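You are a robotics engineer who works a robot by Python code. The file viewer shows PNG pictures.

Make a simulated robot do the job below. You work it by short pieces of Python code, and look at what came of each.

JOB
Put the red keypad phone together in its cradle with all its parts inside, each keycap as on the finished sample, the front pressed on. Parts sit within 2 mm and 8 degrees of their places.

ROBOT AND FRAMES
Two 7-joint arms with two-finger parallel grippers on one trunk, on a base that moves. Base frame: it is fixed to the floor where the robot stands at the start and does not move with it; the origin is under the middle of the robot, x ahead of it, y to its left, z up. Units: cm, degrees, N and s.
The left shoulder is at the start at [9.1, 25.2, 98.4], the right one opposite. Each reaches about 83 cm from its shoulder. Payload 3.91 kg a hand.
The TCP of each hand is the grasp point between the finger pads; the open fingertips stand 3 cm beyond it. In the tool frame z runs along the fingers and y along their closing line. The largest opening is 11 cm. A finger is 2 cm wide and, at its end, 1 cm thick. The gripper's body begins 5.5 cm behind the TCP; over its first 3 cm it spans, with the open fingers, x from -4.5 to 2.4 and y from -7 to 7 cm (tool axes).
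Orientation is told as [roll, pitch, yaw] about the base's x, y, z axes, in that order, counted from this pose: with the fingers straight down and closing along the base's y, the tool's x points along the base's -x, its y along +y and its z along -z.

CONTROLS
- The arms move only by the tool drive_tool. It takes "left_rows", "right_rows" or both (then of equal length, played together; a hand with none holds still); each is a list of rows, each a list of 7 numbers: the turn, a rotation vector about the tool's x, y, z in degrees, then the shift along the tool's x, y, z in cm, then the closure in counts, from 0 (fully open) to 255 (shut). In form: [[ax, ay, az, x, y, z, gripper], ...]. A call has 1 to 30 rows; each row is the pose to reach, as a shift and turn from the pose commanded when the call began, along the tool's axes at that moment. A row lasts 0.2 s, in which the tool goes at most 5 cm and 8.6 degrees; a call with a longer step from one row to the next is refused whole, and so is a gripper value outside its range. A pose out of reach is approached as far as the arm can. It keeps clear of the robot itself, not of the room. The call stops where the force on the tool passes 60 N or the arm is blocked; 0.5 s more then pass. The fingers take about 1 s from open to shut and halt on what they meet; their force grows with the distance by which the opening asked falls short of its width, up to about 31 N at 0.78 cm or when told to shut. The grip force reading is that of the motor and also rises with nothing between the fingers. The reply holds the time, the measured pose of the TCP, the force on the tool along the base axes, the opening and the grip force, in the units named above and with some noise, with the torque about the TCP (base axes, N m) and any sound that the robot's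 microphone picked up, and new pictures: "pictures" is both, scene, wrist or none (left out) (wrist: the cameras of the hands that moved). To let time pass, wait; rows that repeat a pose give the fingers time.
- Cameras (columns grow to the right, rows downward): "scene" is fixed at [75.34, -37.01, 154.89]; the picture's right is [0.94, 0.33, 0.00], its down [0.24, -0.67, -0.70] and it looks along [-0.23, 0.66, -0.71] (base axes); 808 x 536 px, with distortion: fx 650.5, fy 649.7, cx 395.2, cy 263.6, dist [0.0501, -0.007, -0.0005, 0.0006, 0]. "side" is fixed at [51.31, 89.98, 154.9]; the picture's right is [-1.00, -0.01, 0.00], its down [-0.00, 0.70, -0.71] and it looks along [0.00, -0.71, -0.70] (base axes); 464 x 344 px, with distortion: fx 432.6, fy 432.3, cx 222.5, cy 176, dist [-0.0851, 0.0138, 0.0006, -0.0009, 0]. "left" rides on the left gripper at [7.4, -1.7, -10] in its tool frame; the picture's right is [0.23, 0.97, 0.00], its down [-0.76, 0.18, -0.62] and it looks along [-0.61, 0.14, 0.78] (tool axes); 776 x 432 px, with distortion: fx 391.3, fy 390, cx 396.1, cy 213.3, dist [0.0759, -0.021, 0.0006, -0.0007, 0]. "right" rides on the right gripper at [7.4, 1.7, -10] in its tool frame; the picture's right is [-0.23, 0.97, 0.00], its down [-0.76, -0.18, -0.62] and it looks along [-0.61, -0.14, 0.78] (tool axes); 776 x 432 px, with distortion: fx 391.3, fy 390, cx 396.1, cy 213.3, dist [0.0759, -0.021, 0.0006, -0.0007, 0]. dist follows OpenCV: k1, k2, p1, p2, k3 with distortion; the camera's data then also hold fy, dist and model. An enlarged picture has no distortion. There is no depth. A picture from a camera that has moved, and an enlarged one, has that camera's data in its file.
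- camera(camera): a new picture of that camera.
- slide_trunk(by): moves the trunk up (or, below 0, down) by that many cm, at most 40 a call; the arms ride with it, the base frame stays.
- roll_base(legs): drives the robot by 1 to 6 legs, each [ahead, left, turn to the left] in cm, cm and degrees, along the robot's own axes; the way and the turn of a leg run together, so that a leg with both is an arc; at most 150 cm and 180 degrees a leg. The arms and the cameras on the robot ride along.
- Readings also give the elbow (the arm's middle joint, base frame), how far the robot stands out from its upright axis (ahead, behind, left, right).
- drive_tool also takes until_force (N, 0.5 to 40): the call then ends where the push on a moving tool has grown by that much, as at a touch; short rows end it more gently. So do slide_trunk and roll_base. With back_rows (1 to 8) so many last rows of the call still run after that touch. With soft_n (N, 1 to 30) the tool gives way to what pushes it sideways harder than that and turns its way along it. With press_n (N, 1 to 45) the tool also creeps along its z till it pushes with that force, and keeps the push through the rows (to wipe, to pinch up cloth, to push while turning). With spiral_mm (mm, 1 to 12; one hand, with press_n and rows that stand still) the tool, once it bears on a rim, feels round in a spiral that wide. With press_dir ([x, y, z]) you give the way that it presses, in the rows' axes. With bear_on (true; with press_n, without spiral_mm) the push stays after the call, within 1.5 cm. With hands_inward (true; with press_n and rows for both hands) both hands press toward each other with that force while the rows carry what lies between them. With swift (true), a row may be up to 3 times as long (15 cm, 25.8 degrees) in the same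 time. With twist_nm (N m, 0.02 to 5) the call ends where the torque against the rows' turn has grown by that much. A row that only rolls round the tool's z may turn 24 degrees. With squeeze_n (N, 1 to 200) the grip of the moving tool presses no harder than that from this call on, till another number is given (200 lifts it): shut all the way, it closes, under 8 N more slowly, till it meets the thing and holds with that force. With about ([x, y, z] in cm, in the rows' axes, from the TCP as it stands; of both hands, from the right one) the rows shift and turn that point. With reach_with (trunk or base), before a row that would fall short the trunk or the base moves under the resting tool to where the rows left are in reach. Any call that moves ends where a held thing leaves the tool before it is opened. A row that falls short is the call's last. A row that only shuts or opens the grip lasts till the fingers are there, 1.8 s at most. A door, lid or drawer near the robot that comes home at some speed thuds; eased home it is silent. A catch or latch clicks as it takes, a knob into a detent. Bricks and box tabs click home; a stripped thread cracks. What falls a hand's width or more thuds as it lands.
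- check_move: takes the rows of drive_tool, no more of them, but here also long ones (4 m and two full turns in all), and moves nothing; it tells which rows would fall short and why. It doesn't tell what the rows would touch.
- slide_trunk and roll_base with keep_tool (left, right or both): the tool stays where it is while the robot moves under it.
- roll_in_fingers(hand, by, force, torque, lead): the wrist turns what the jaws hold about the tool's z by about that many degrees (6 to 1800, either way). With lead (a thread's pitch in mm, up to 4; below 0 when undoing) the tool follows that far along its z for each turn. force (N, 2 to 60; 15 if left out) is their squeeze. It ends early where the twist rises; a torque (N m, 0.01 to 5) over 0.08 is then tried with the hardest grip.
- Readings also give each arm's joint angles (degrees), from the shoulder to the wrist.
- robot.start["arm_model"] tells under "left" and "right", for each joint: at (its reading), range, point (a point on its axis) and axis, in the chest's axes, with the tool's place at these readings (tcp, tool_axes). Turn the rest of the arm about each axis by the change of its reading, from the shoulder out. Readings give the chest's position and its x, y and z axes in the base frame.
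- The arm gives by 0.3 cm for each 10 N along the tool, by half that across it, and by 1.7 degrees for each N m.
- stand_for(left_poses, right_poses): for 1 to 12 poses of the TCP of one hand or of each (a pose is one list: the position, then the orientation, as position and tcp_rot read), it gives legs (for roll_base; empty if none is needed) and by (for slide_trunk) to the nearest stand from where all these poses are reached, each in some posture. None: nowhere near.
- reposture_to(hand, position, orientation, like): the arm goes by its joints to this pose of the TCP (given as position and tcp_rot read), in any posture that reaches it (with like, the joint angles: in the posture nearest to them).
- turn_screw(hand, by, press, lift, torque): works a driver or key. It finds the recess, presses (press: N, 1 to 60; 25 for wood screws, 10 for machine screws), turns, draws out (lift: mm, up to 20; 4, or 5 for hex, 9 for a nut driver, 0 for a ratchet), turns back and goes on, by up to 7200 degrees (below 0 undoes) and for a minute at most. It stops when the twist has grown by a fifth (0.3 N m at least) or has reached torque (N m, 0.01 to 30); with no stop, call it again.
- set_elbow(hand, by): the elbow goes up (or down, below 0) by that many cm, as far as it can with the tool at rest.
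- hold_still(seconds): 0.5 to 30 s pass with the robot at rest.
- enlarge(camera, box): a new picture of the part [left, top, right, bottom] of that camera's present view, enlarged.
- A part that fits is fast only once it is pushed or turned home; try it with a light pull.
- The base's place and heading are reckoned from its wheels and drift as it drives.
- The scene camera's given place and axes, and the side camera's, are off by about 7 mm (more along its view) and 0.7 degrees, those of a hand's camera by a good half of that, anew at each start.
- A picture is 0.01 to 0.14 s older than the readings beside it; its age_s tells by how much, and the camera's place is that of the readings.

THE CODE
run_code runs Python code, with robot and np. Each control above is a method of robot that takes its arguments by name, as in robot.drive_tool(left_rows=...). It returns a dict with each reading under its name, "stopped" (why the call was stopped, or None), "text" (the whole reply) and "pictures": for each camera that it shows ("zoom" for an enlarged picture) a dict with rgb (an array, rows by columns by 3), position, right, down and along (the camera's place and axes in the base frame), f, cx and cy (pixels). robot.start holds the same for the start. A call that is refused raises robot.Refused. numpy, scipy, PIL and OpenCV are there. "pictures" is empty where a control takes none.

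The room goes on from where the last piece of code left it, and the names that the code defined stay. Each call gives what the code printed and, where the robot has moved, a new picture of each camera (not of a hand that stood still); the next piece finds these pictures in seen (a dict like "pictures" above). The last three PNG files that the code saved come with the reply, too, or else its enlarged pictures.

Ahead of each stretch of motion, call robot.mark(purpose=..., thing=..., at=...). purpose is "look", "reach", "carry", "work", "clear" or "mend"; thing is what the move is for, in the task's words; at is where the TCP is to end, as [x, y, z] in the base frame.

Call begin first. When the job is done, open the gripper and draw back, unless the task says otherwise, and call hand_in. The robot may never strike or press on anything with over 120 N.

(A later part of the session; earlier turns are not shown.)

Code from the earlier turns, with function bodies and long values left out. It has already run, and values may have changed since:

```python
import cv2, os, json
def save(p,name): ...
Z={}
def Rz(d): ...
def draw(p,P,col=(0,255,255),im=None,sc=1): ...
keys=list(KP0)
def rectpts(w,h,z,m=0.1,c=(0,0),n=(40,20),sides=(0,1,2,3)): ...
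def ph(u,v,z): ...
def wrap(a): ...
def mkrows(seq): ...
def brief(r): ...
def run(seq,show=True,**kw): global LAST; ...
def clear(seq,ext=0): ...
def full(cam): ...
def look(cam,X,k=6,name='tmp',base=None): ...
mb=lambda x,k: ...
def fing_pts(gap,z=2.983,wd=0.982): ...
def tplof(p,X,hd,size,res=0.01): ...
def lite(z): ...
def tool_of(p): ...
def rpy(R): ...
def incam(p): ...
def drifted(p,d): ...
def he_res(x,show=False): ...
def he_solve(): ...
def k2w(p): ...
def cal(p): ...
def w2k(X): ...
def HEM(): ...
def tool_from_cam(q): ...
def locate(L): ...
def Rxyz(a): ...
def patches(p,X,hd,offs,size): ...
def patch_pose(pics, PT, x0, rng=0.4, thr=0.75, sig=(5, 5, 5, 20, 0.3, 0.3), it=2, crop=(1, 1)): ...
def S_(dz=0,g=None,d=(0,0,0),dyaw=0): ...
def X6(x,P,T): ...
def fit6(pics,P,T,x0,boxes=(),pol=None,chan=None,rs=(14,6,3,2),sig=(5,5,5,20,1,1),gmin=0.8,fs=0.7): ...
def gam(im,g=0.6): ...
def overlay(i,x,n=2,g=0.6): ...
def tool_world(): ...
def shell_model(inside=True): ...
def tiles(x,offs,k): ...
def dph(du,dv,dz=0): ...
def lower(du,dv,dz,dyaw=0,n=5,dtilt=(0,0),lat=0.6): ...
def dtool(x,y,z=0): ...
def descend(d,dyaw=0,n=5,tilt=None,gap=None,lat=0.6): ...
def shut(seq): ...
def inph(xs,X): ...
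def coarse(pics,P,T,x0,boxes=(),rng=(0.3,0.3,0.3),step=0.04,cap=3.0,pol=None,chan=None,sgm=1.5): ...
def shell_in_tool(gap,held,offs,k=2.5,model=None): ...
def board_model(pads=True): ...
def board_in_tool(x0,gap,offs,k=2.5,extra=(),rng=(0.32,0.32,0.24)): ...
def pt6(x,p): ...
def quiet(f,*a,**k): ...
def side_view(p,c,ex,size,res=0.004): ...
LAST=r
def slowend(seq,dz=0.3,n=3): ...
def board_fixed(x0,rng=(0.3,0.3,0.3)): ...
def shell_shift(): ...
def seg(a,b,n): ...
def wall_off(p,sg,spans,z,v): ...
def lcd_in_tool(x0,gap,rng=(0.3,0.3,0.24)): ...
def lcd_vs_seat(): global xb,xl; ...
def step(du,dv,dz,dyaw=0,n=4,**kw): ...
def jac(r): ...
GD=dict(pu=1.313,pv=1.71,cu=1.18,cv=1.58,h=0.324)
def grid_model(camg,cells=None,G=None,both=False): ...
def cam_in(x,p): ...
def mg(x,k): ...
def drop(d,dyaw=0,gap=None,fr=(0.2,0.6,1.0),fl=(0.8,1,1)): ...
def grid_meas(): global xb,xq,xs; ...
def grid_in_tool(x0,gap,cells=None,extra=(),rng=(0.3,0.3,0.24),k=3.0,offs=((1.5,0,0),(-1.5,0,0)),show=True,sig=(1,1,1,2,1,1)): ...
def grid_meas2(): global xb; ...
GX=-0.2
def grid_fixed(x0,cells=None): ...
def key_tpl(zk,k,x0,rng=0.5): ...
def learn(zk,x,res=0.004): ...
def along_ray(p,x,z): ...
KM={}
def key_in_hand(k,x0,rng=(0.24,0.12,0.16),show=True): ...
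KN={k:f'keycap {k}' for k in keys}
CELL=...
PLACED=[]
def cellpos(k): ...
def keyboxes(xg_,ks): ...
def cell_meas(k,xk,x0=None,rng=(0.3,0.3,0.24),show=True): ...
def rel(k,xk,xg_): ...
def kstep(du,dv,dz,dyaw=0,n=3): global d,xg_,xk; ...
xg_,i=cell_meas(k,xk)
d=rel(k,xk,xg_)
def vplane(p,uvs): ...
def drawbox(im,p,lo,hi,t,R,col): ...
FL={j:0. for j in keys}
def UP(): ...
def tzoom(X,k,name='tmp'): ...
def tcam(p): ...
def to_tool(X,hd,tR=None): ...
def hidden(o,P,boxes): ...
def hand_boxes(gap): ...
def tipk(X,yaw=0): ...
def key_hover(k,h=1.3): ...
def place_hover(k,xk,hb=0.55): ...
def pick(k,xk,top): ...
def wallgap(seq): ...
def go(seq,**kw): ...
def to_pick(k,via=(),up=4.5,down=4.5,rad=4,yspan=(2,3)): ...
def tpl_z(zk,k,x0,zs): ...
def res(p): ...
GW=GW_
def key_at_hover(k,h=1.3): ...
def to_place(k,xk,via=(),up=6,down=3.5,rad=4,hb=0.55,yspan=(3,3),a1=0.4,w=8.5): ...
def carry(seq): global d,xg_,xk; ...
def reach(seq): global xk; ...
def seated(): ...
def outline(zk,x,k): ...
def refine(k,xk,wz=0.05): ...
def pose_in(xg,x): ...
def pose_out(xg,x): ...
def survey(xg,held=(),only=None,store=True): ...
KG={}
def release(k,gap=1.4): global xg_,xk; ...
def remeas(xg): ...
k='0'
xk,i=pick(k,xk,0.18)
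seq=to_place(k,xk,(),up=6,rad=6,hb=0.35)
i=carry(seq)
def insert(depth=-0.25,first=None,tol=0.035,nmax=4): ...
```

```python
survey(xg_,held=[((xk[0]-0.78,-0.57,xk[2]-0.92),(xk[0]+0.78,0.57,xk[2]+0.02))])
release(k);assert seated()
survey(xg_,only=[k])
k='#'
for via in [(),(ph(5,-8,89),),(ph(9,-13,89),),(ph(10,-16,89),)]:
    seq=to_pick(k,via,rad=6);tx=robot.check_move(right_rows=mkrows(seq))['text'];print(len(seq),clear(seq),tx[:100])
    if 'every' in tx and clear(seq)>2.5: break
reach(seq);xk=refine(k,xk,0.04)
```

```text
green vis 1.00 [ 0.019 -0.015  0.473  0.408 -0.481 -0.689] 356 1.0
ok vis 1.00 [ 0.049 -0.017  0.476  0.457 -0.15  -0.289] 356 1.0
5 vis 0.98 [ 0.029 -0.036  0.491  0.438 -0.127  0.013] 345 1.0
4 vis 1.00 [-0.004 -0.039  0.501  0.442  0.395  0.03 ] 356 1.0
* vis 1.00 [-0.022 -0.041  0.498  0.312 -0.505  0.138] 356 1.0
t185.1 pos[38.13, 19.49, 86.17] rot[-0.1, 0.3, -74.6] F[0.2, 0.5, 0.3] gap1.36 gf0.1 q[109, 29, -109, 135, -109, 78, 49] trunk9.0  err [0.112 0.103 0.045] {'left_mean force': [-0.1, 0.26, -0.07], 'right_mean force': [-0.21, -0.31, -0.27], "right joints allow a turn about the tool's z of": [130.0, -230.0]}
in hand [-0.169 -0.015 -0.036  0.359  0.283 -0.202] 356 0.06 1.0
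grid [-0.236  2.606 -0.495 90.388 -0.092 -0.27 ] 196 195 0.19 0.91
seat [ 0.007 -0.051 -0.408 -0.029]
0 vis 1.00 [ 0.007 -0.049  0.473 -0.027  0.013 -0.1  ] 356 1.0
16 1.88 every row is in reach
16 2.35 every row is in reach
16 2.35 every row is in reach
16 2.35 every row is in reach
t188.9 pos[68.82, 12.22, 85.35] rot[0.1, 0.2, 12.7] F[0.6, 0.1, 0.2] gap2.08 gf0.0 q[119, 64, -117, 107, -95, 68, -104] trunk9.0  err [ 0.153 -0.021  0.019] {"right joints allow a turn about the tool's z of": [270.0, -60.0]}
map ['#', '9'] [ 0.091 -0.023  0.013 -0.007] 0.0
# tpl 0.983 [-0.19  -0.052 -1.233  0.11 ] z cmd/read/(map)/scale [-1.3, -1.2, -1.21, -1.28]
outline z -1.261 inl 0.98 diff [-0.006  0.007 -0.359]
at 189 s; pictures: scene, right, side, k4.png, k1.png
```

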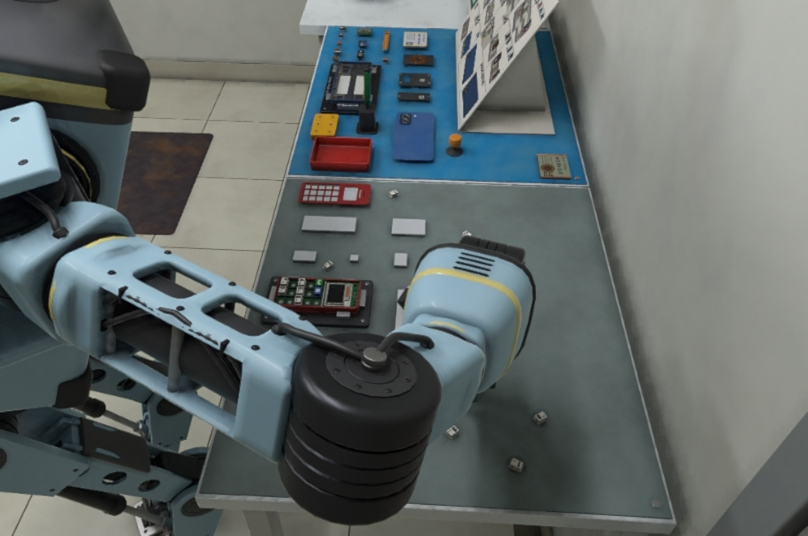

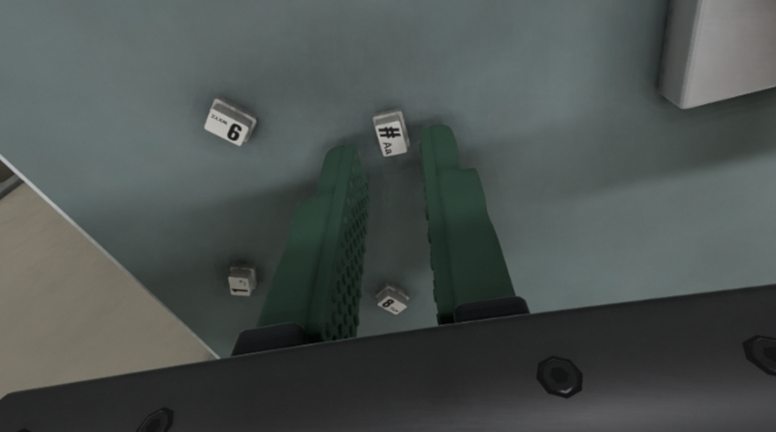

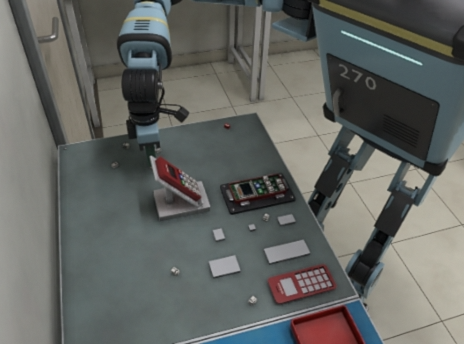

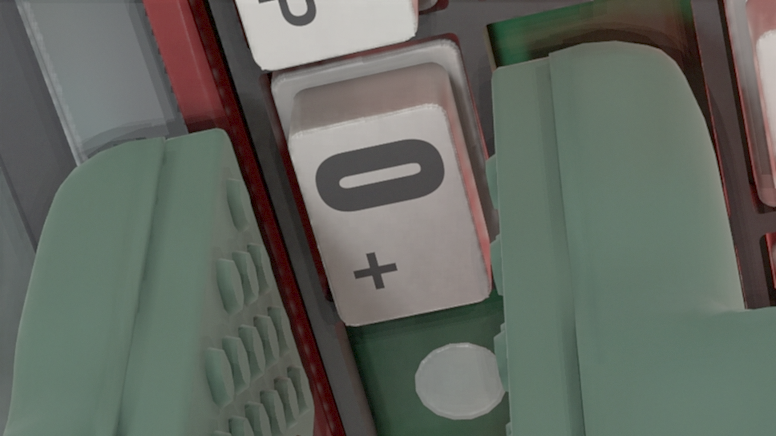

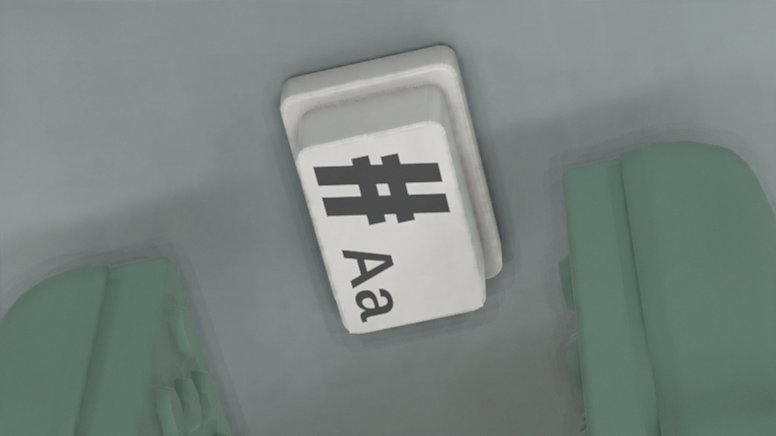

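```python
c_=clear([S_(-1.5)]);print(c_);assert c_>1.2
xk,i=pick(k,xk,0.18)
assert i['inl']>0.8 and 0.7<LAST['right_finger_gap']<1.0
OFFK=(-0.26,-0.045,0)
seq=to_place(k,xk,(ph(9,-13,89),),up=5,rad=6,hb=0.45);print(len(seq),clear(seq))
i=carry(seq)
```

```text
2.35
t191.1 pos[68.72, 12.14, 83.74] rot[0.1, 0.2, 12.7] F[-0.2, 0.3, 0.4] gap0.83 gf20.4 q[117, 63, -117, 106, -96, 66, -104] trunk9.0  err [ 0.031 -0.055 -0.17 ] {'left_mean force': [0.0, 0.09, 0.02], 'right_mean force': [0.04, -0.22, 0.02], "right joints allow a turn about the tool's z of": [270.0, -70.0]}
in hand [-0.209 -0.013  0.234 -0.056 -0.034  0.077] 321 0.07 1.0
18 2.38
t195.0 pos[38.56, 17.59, 86.63] rot[0.0, 0.3, -74.3] F[-0.2, 0.4, 0.6] gap0.83 gf20.2 q[110, 32, -110, 138, -110, 78, 49] trunk9.0  err [ 0.087 -0.133 -0.07 ] {"right joints allow a turn about the tool's z of": [130.0, -230.0]}
in hand [-0.221 -0.01   0.25   0.049 -0.035  0.172] 322 0.11 1.0
grid [-2.001  2.676 -1.026 89.962 -0.34  -0.231] 185 194 0.23 0.83
REL [-0.057 -0.073  0.396  0.087]
at 195 s; pictures: scene, right, side, k2.png
```

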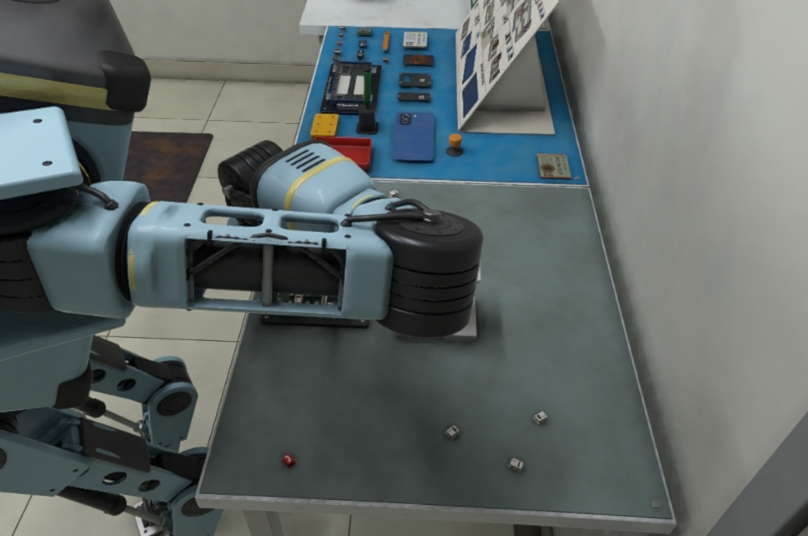

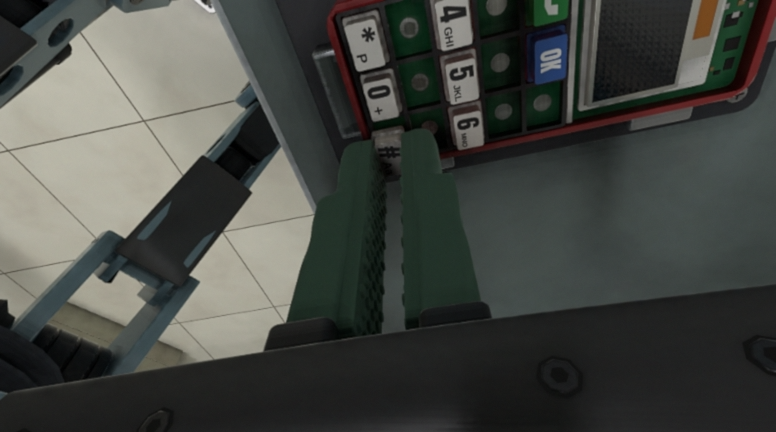

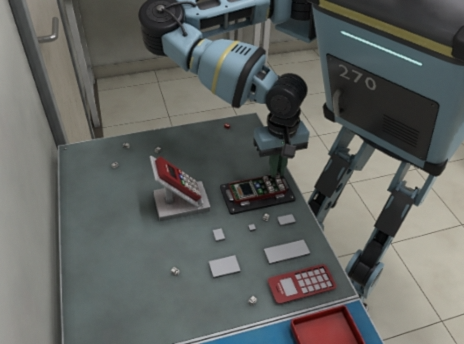

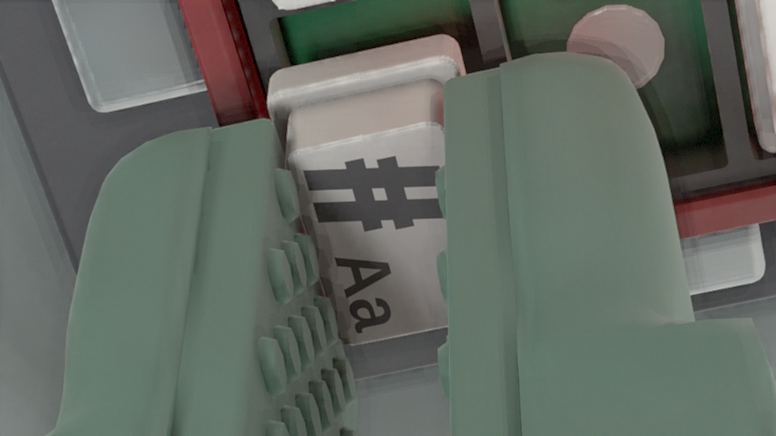

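```python
def keys_meas(xg,held=(),show=True,rng=(0.2,0.2,0.16)):
    Ps=[];Ts=[]
    for j,L in KG.items():
        P_,T_=X6(np.mean(L,0),KM[j][0][:200],KM[j][1][:200]);Ps.append(P_);Ts.append(T_)
    P_,T_=np.vstack(Ps),np.vstack(Ts);pics=tiles(xg,((1.6,0.3,0.5),(-1.6,0.3,0.5)),3.0);bx=hand_boxes(LAST['right_finger_gap']+0.06)+list(held)
    x1=coarse(pics,P_[::3],T_[::3],xg,bx,rng=rng,step=0.025,pol=1,chan=[1,0,0],cap=6)
    x,i=fit6(pics,P_,T_,x1,bx,pol=1,chan=[1,0,0],rs=(3,2,2),sig=(1,1,1,2,1,1),gmin=2)
    if show:print('keys',x,i['n'],round(i['med'],2),round(i['inl'],2))
    return x,i
def heldbox(): return [((xk[0]-0.78,-0.57,xk[2]-0.92),(xk[0]+0.78,0.57,xk[2]+0.02))]
x2,i2=keys_meas(xg_,heldbox());print(rel(k,xk,x2))
kstep(0.015,0.03,-0.28,0)
x2,i2=keys_meas(xg_,heldbox());print(rel(k,xk,x2))
```

```text
keys [-2.02   2.668 -1.007 89.981  0.447 -0.596] 1463 0.16 1.0
[-0.047 -0.084  0.419  0.067]
cmd [ 0.015  0.03  -0.28   0.   ] REL [-0.056  0.014  0.104  0.084] F [-0.273  0.495  0.5  ] key [-0.219 -0.01   0.247  0.055 -0.047  0.153] 1.0 grid 220 0.85 [-0.205 -0.242]
keys [-1.926  2.667 -0.727 89.995  0.33  -0.585] 1488 0.16 1.0
[-0.05   0.006  0.131  0.06 ]
at 196 s; pictures: scene, side, k3.png
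```

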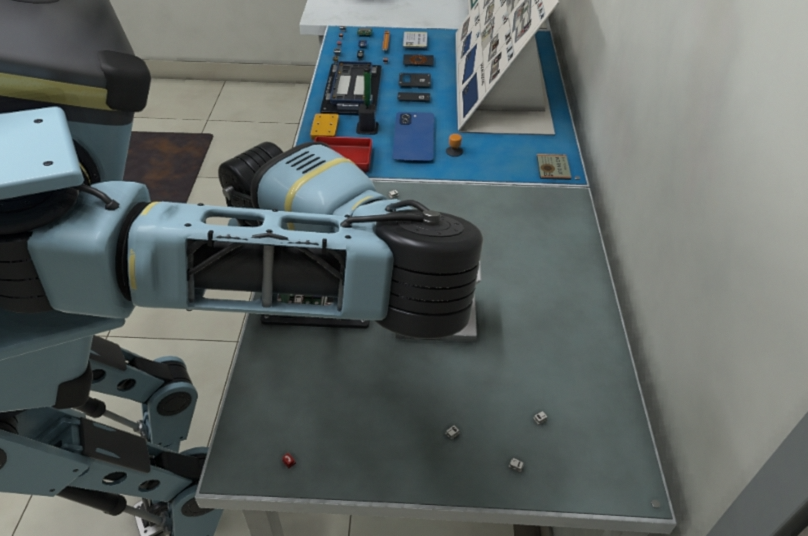

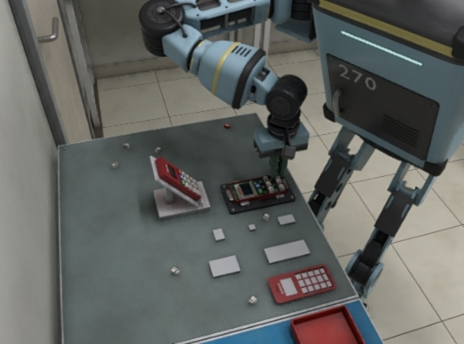

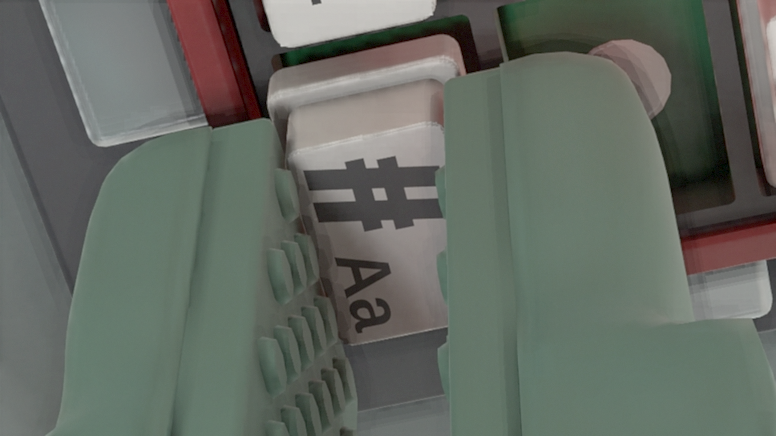

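```python
kstep(0.045,-0.015,-0.32,0,n=5)
```

```text
cmd [ 0.045 -0.015 -0.32   0.   ] REL [ 0.031  0.047 -0.199 -0.071] F [ 0.301 -0.399 -0.8  ] key [-0.219 -0.01   0.248  0.071 -0.029  0.155] 1.0 grid 216 0.87 [-0.292 -0.301]
at 197 s; pictures: scene, right, side, k3.png
```

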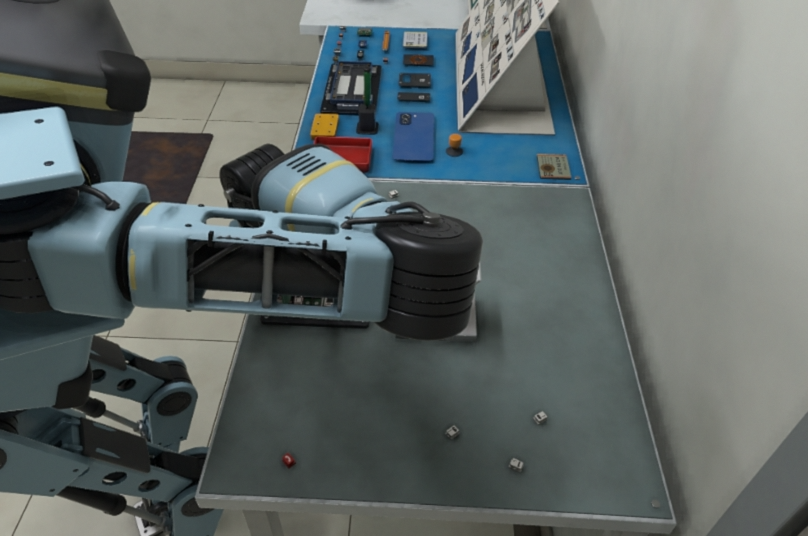

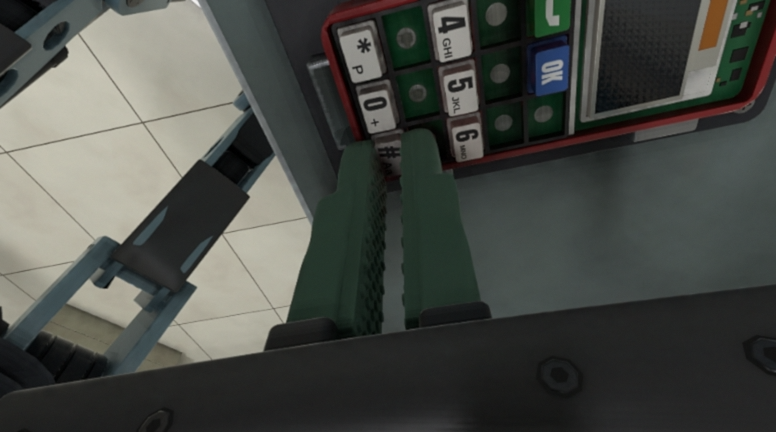

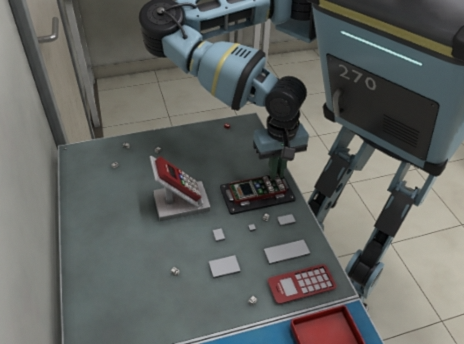

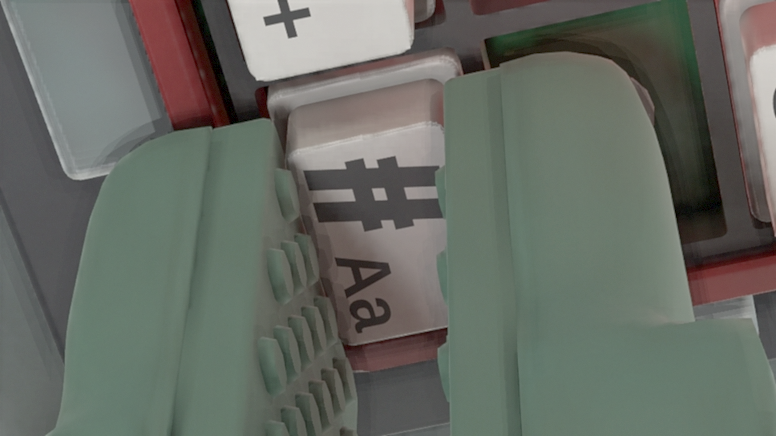

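```python
survey(xg_,held=heldbox())
release(k);assert seated()
survey(xg_,only=[k])
k='9'
for via in [(),(ph(5,-8,89),),(ph(9,-13,89),),(ph(10,-16,89),)]:
    seq=to_pick(k,via,rad=6);tx=robot.check_move(right_rows=mkrows(seq))['text'];print(len(seq),clear(seq),tx[:100])
    if 'every' in tx and clear(seq)>2.5: break
reach(seq);xk=refine(k,xk,0.04)
```

```text
green vis 1.00 [-0.008 -0.016  0.478  0.299 -0.449 -0.387] 231 1.0
ok vis 1.00 [ 0.012 -0.013  0.49   0.262 -0.198 -0.1  ] 356 1.0
5 vis 1.00 [-0.009 -0.019  0.515  0.246 -0.092  0.308] 356 1.0
4 vis 1.00 [-0.025 -0.029  0.523  0.423  0.822  0.332] 356 1.0
6 vis 0.88 [-0.013 -0.045  0.476 -0.146  0.17   0.141] 309 1.0
* vis 1.00 [-0.044 -0.014  0.544  0.234 -0.461  0.939] 356 1.0
0 vis 1.00 [-0.031 -0.022  0.495 -0.212  0.035  0.257] 356 1.0
t197.9 pos[38.65, 17.92, 86.07] rot[0.0, 0.3, -74.3] F[-1.1, -0.1, -0.3] gap1.42 gf0.1 q[109, 32, -110, 137, -111, 78, 48] trunk9.0  err [ 0.123  0.167 -0.03 ] {'left_mean force': [-0.32, -0.19, -0.06], 'right_mean force': [-0.07, 0.13, 0.16], "right joints allow a turn about the tool's z of": [130.0, -240.0]}
in hand [-0.214 -0.039  0.128  0.179  0.174 -0.07 ] 356 0.07 1.0
grid [-1.892  2.575 -0.407 90.191 -0.276 -0.352] 206 210 0.23 0.87
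seat [ 0.007  0.041 -0.337 -0.012]
# vis 1.00 [ 0.009  0.038  0.544 -0.011 -0.179  0.2  ] 356 1.0
14 5.51 every row is in reach
t201.6 pos[67.97, 6.17, 85.26] rot[-0.1, -0.1, -123.3] F[0.4, 0.9, -0.2] gap2.20 gf0.0 q[111, 75, -109, 114, -100, 71, 29] trunk9.0  err [ 0.086 -0.016 -0.071] {"right joints allow a turn about the tool's z of": [140.0, -200.0]}
9 tpl 0.978 [-0.237  0.006 -1.248  0.018] z cmd/read/(map)/scale [-1.3, -1.19, -1.26]
outline z -1.247 inl 0.91 diff [-0.02  -0.008 -0.094]
at 202 s; pictures: scene, right, side, k4.png, k1.png
```

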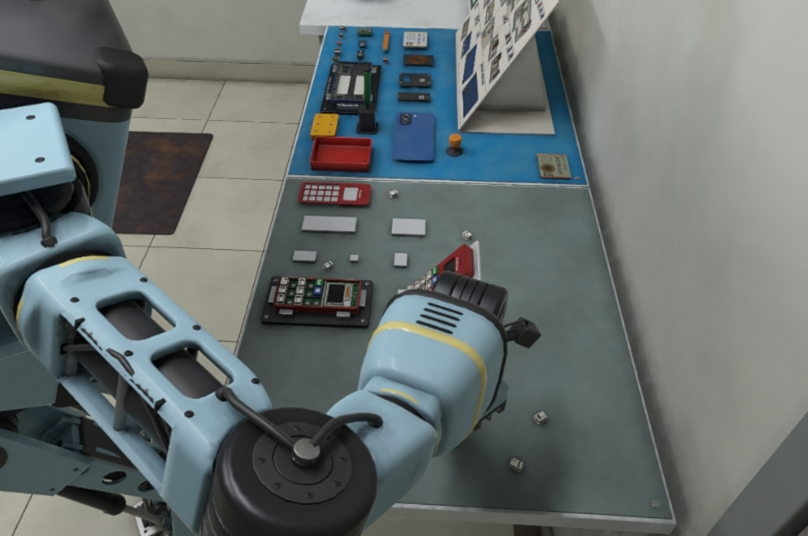

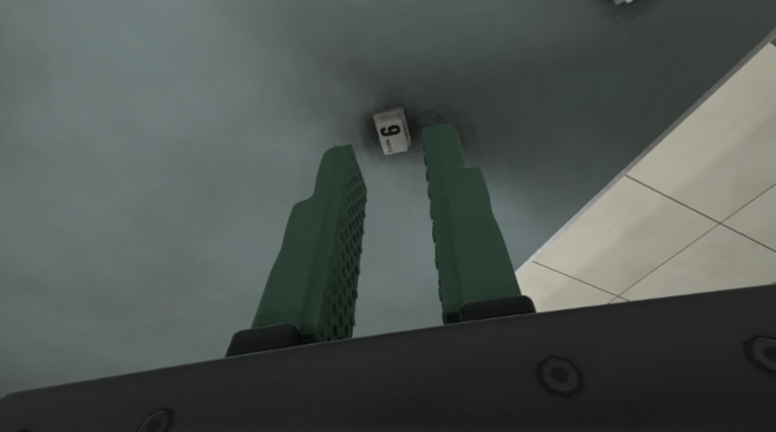

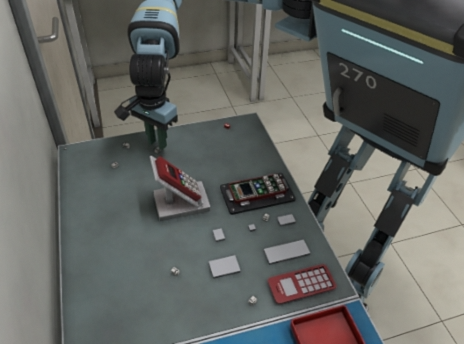

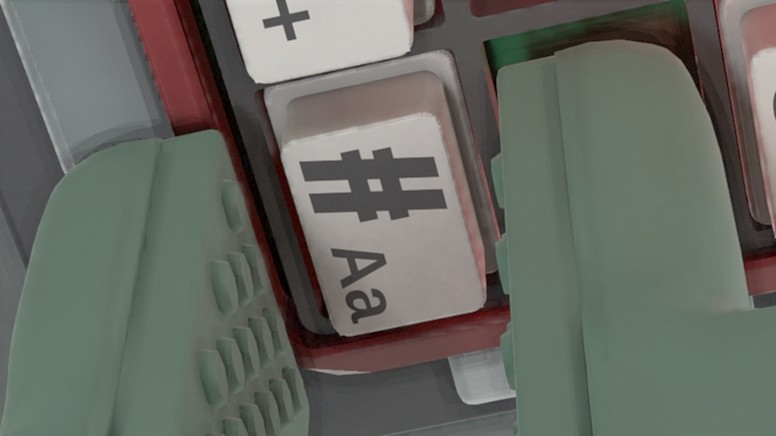

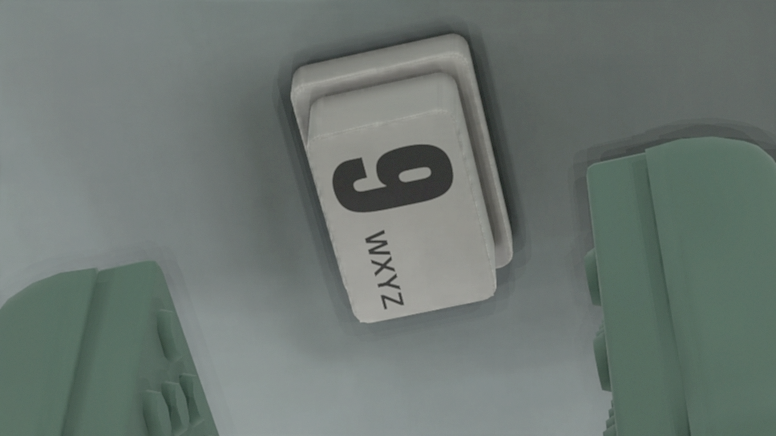

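```python
def pick2(k,xk,top=0.11,lo=0.1,hi=0.19):
    yw=wrap(xk[3]-FL[k]);d=xk[:3]-Rz(yw)@[GX,0,0]
    seq=drop(dtool(d[0],d[1],d[2]-top),yw,1.6,fr=(0.15,0.5,0.85,1.0),fl=(0.7,1,1,1))
    robot.mark(purpose='reach',thing=KN[k],at=[float(a) for a in seq[-1][0]])
    r=run(seq,squeeze_n=10);x,i=key_in_hand(k,np.array([GX,0,top,FL[k],0,0]),rng=(0.24,0.16,0.24))
    if lo<=x[2]<=hi: seq=[S_(0,255)]
    else:
        s_=S_(x[2]-0.145);seq=[s_,s_[:3]+(255,)]
    r=run(seq,squeeze_n=10)
    return key_in_hand(k,np.array([x[0],0,0.14,FL[k],0,0]),rng=(0.12,0.08,0.16))
xk,i=pick2(k,xk)
save(gam(Z['r_key2']['rgb']),'k2.png')
```

```text
t202.7 pos[67.96, 6.23, 84.05] rot[-0.1, -0.1, -123.2] F[0.3, 0.2, 0.1] gap1.59 gf0.0 q[109, 74, -109, 113, -101, 69, 30] trunk9.0  err [0.049 0.005 0.077] {"right joints allow a turn about the tool's z of": [140.0, -200.0]}
in hand [-0.14   0.006  0.142 -0.064  0.035  0.028] 356 0.04 1.0
t203.7 pos[67.95, 6.25, 84.04] rot[-0.1, -0.1, -123.2] F[0.2, 0.5, -0.5] gap0.84 gf11.8 q[109, 74, -109, 113, -101, 69, 30] trunk9.0  err [0.039 0.025 0.067] {'left_mean force': [0.14, 0.16, 0.13], 'right_mean force': [0.19, -0.23, -0.01], "right joints allow a turn about the tool's z of": [140.0, -200.0]}
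in hand [-0.121 -0.004  0.212  0.375 -1.159  0.436] 324 0.06 1.0
at 204 s; pictures: scene, right, side, k2.png
```

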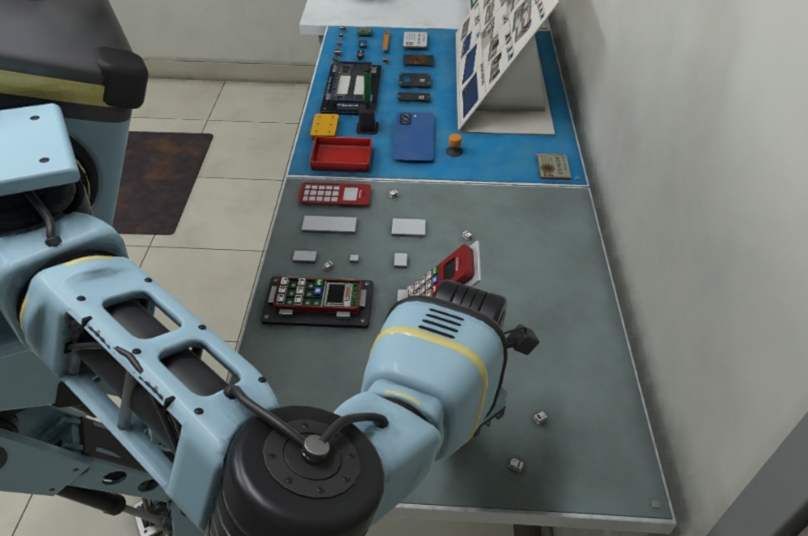

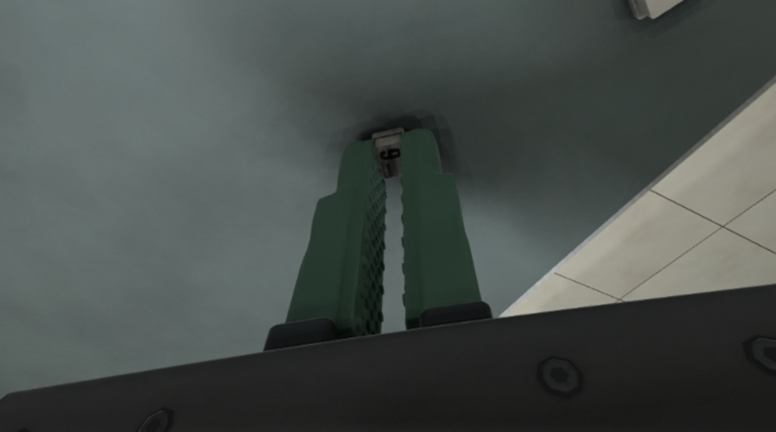

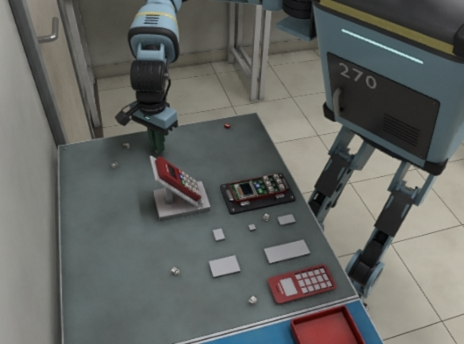

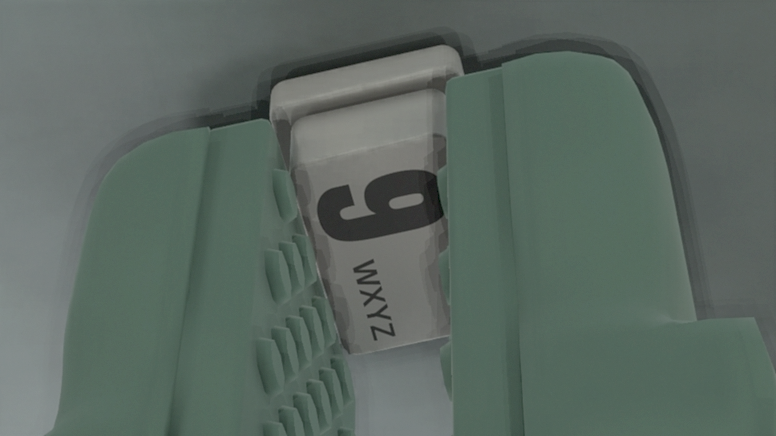

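```python
OFFK=(-0.24,-0.04,0)
seq=to_place(k,xk,(),up=6,rad=6,hb=0.5);print(len(seq),clear(seq))
def cell_meas(k,xk,x0=None,rng=(0.3,0.3,0.24),show=True):
    x0=to_tool(GW[:3],GW[3]) if x0 is None else x0
    held=[((xk[0]-0.78,-0.57,xk[2]-0.92),(xk[0]+0.78,0.57,xk[2]+0.02))]
    x2,i2=keys_meas(x0,held,show=False,rng=rng)
    cells=[CELL[j] for j in keys if j not in PLACED];x0=np.r_[x2[:4],x0[4:]]
    try:
        x1,i=grid_in_tool(x0,0.87,cells,held+keyboxes(x0,PLACED),rng=(0.04,0.04,0.04),k=3.0,offs=((1.6,0.3,0),(-1.6,0.3,0)),sig=(1,1,1,0.5,0.15,0.15),show=False)
    except Exception as e:
        x1,i=x2,dict(n=0,inl=0)
    w_=0.5 if (i['n']>100 and i['inl']>0.75) else 0.
    print('  by keys',rel(k,xk,x2),i2['n'],round(i2['inl'],2),'by cells',rel(k,xk,x1),i['n'],round(i['inl'],2))
    return x2*(1-w_)+x1*w_,i2
i=carry(seq)
```

```text
16 5.29
t207.3 pos[39.71, 18.18, 86.7] rot[-0.1, -0.1, -74.7] F[0.4, 0.8, -0.3] gap0.84 gf11.8 q[110, 33, -110, 136, -108, 77, 46] trunk9.0  err [-0.011  0.009 -0.072] {"right joints allow a turn about the tool's z of": [130.0, -230.0]}
in hand [-0.122 -0.003  0.212  0.363 -1.126  0.434] 325 0.07 1.0
  by keys [-0.047  0.022  0.485 -0.053] 1738 0.99 by cells [-0.082  0.029  0.482 -0.313] 221 0.87
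REL [-0.064  0.025  0.484 -0.183]
at 207 s; pictures: scene, right, side, k2.png
```

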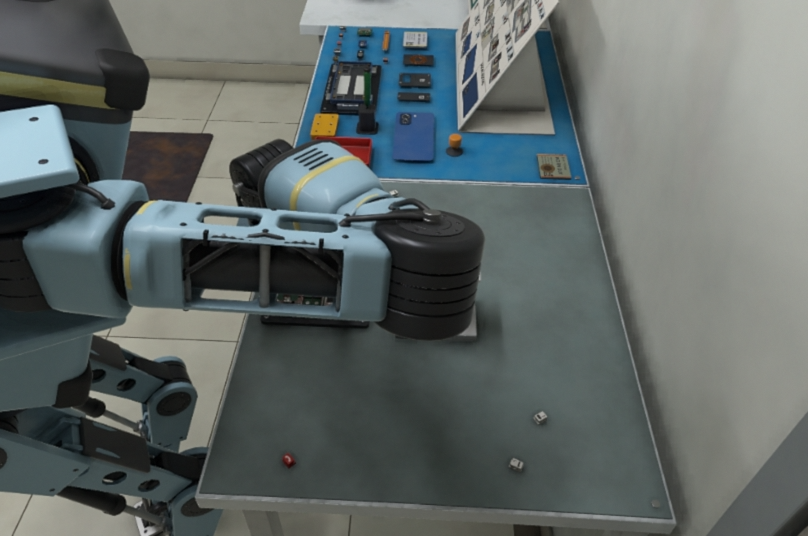

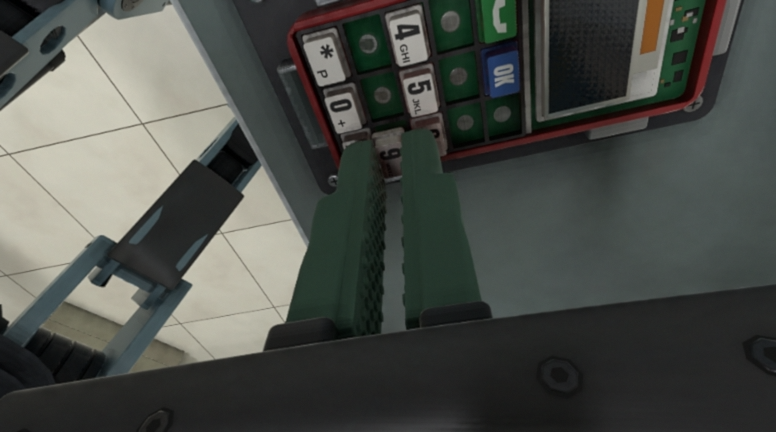

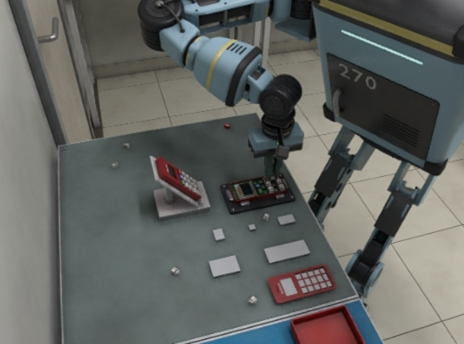

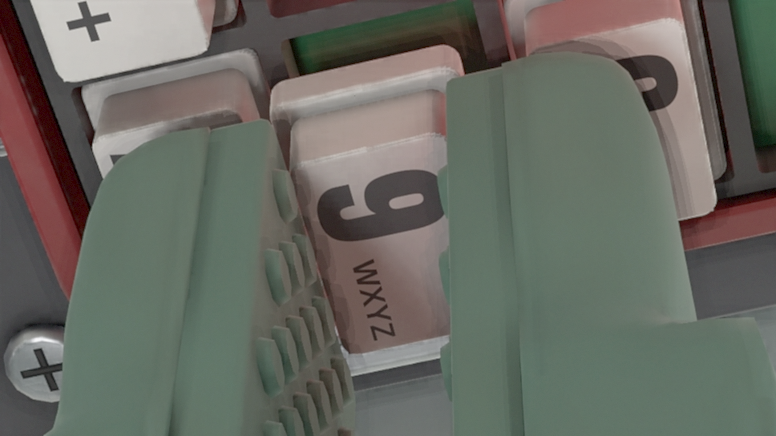

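```python
kstep(0.025,-0.01,-0.36,0)
def cellview(name='k5.png'):
    zk=tcam(tzoom(xk[:3]+[-0.5,0,-0.8],6));im=cv2.resize(gam(zk['rgb']),None,fx=2,fy=2,interpolation=cv2.INTER_CUBIC)
    P_,T_=rectpts(GD['cu'],GD['cv'],0,0.08,c=cellpos(k)[:2],n=(25,30));im=draw(zk,X6(xg_,P_,T_)[0],im=im,sc=2)
    P_,T_=rectpts(1.49,1.085,-0.82,0.08,n=(30,25));im=draw(zk,X6(xk,P_,T_)[0],col=(255,0,0),im=im,sc=2)
    save(np.ascontiguousarray(im[100:700,300:1250]),name)
cellview()
```

```text
by keys [-0.019 -0.059  0.157 -0.091] 1591 1.0 by cells [-0.055 -0.048  0.164 -0.354] 217 0.89
cmd [ 0.025 -0.01  -0.36   0.   ] REL [-0.037 -0.054  0.161 -0.222] F [-0.122  0.66   0.7  ] key [-0.122 -0.003  0.212  0.36  -1.139  0.424] 1.0 grid 1591 1.0 [-0.135 -0.181]
at 208 s; pictures: scene, right, side, k3.png, k5.png
```

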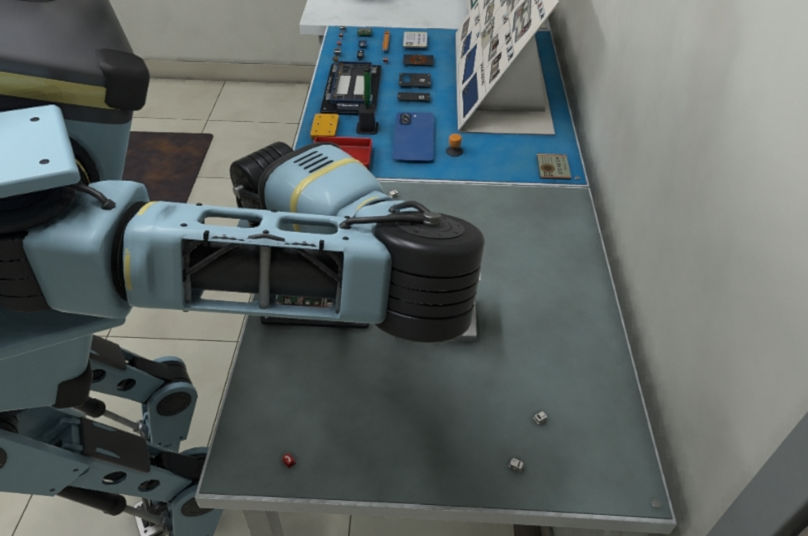

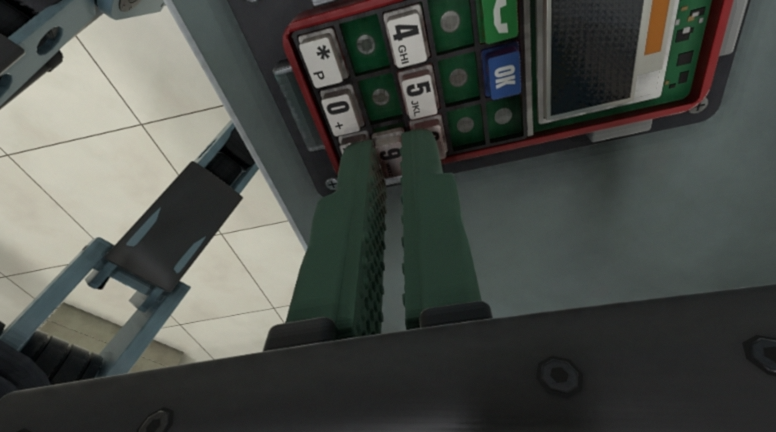

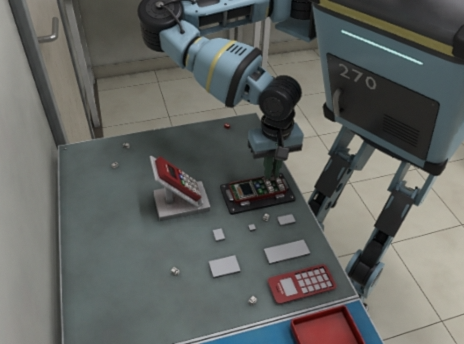

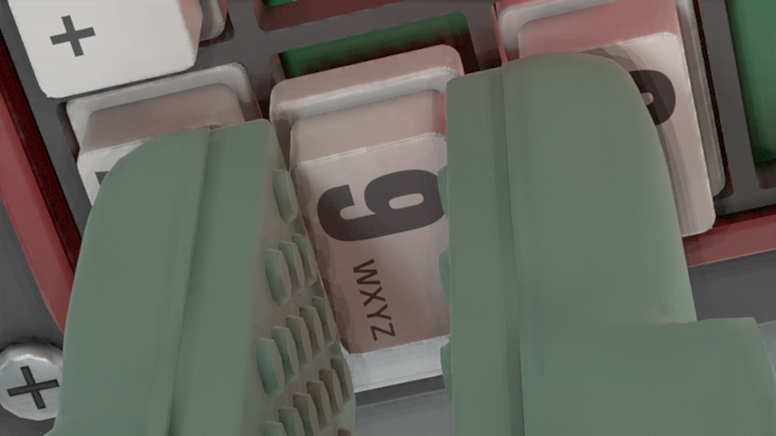

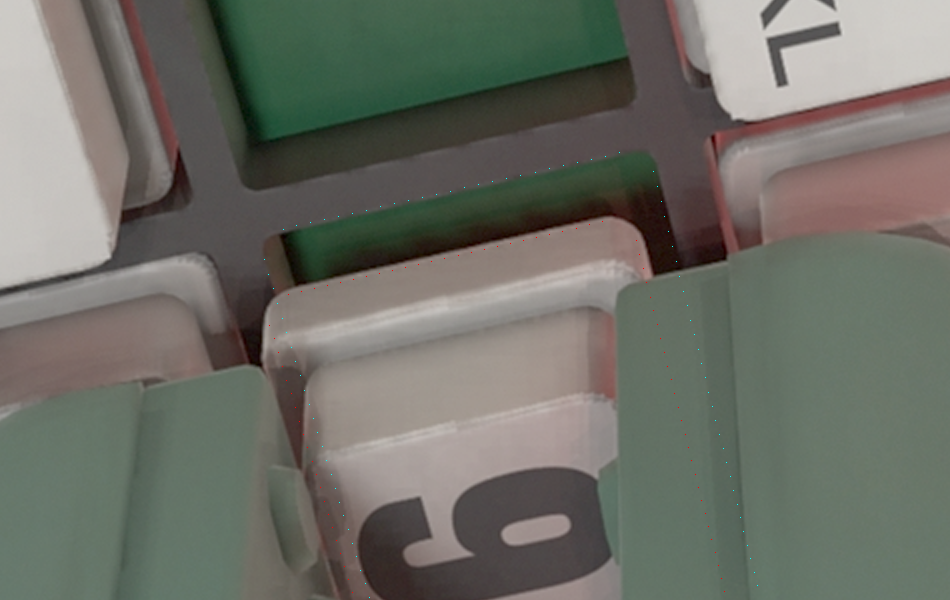

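```python
kstep(0.025,0.035,-0.25,0,n=5);cellview()
```

```text
by keys [ 0.07  -0.022 -0.094 -0.077] 1597 1.0 by cells [ 0.027 -0.011 -0.101 -0.285] 204 0.85
cmd [ 0.025  0.035 -0.25   0.   ] REL [ 0.048 -0.017 -0.098 -0.181] F [-0.042 -0.508  0.3  ] key [-0.122 -0.003  0.213  0.362 -1.111  0.428] 1.0 grid 1597 1.0 [-0.097 -0.178]
at 210 s; pictures: scene, side, k3.png, k5.png
```

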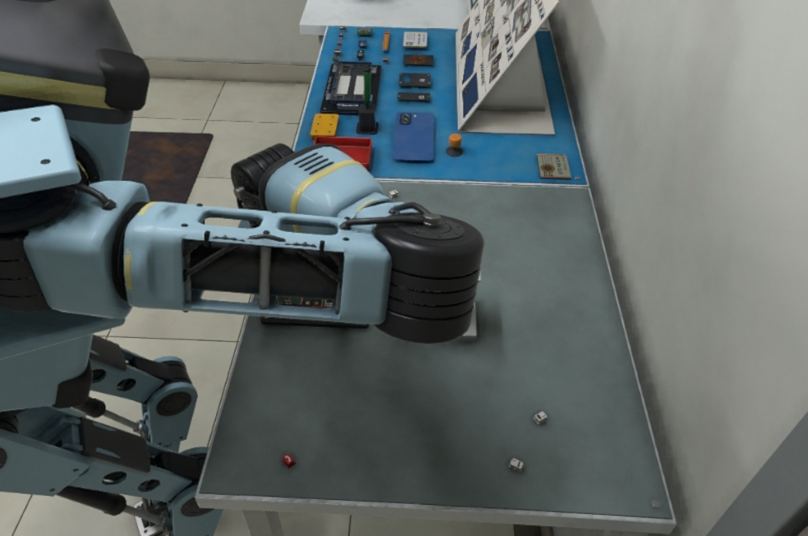

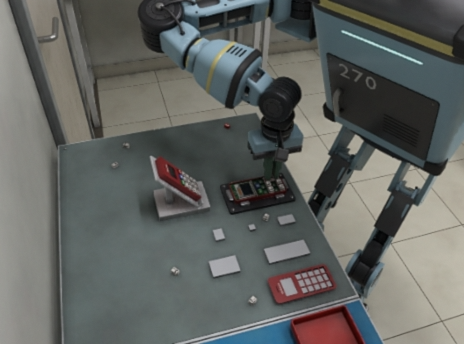

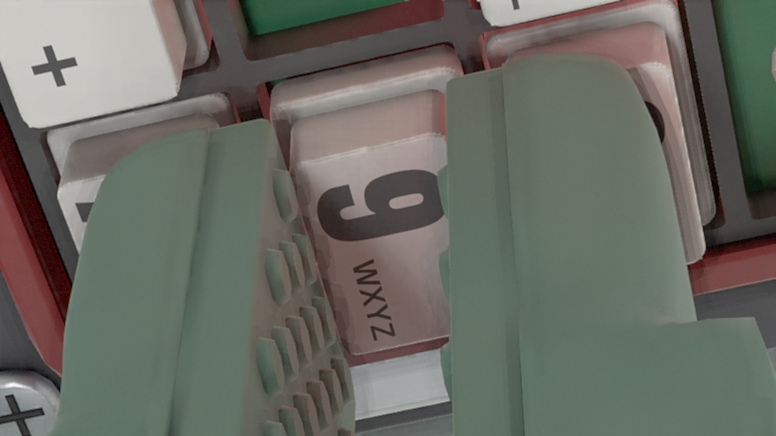

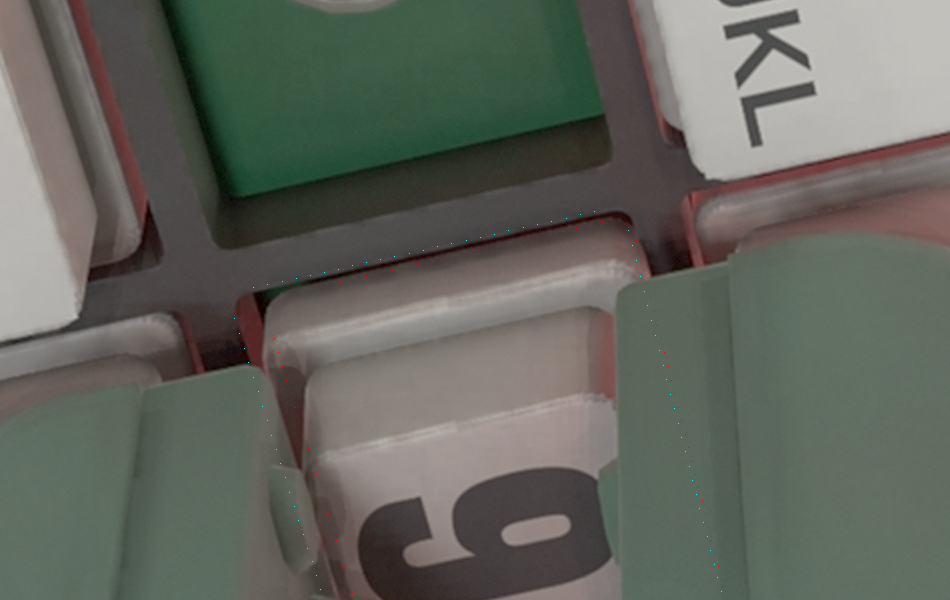

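```python
def remeas(xg):
    x2,i2=keys_meas(xg,(),show=False,rng=(0.1,0.1,0.1));return x2,i2
release(k)
```

```text
t210.3 pos[39.9, 18.17, 86.08] rot[-0.1, 0.0, -74.7] F[0.5, 0.0, -0.1] gap1.43 gf0.1 q[110, 33, -110, 136, -110, 77, 46] trunk9.0  err [ 0.137 -0.039 -0.082] {'left_mean force': [-0.3, 0.35, 0.02], 'right_mean force': [0.12, 0.29, -0.14], "right joints allow a turn about the tool's z of": [130.0, -230.0]}
in hand [-0.131 -0.046 -0.035  1.637  0.094 -0.11 ] 356 0.05 1.0
seat [ 0.055 -0.017 -0.354  1.301]
at 210 s; pictures: scene, right, side, k4.png
```

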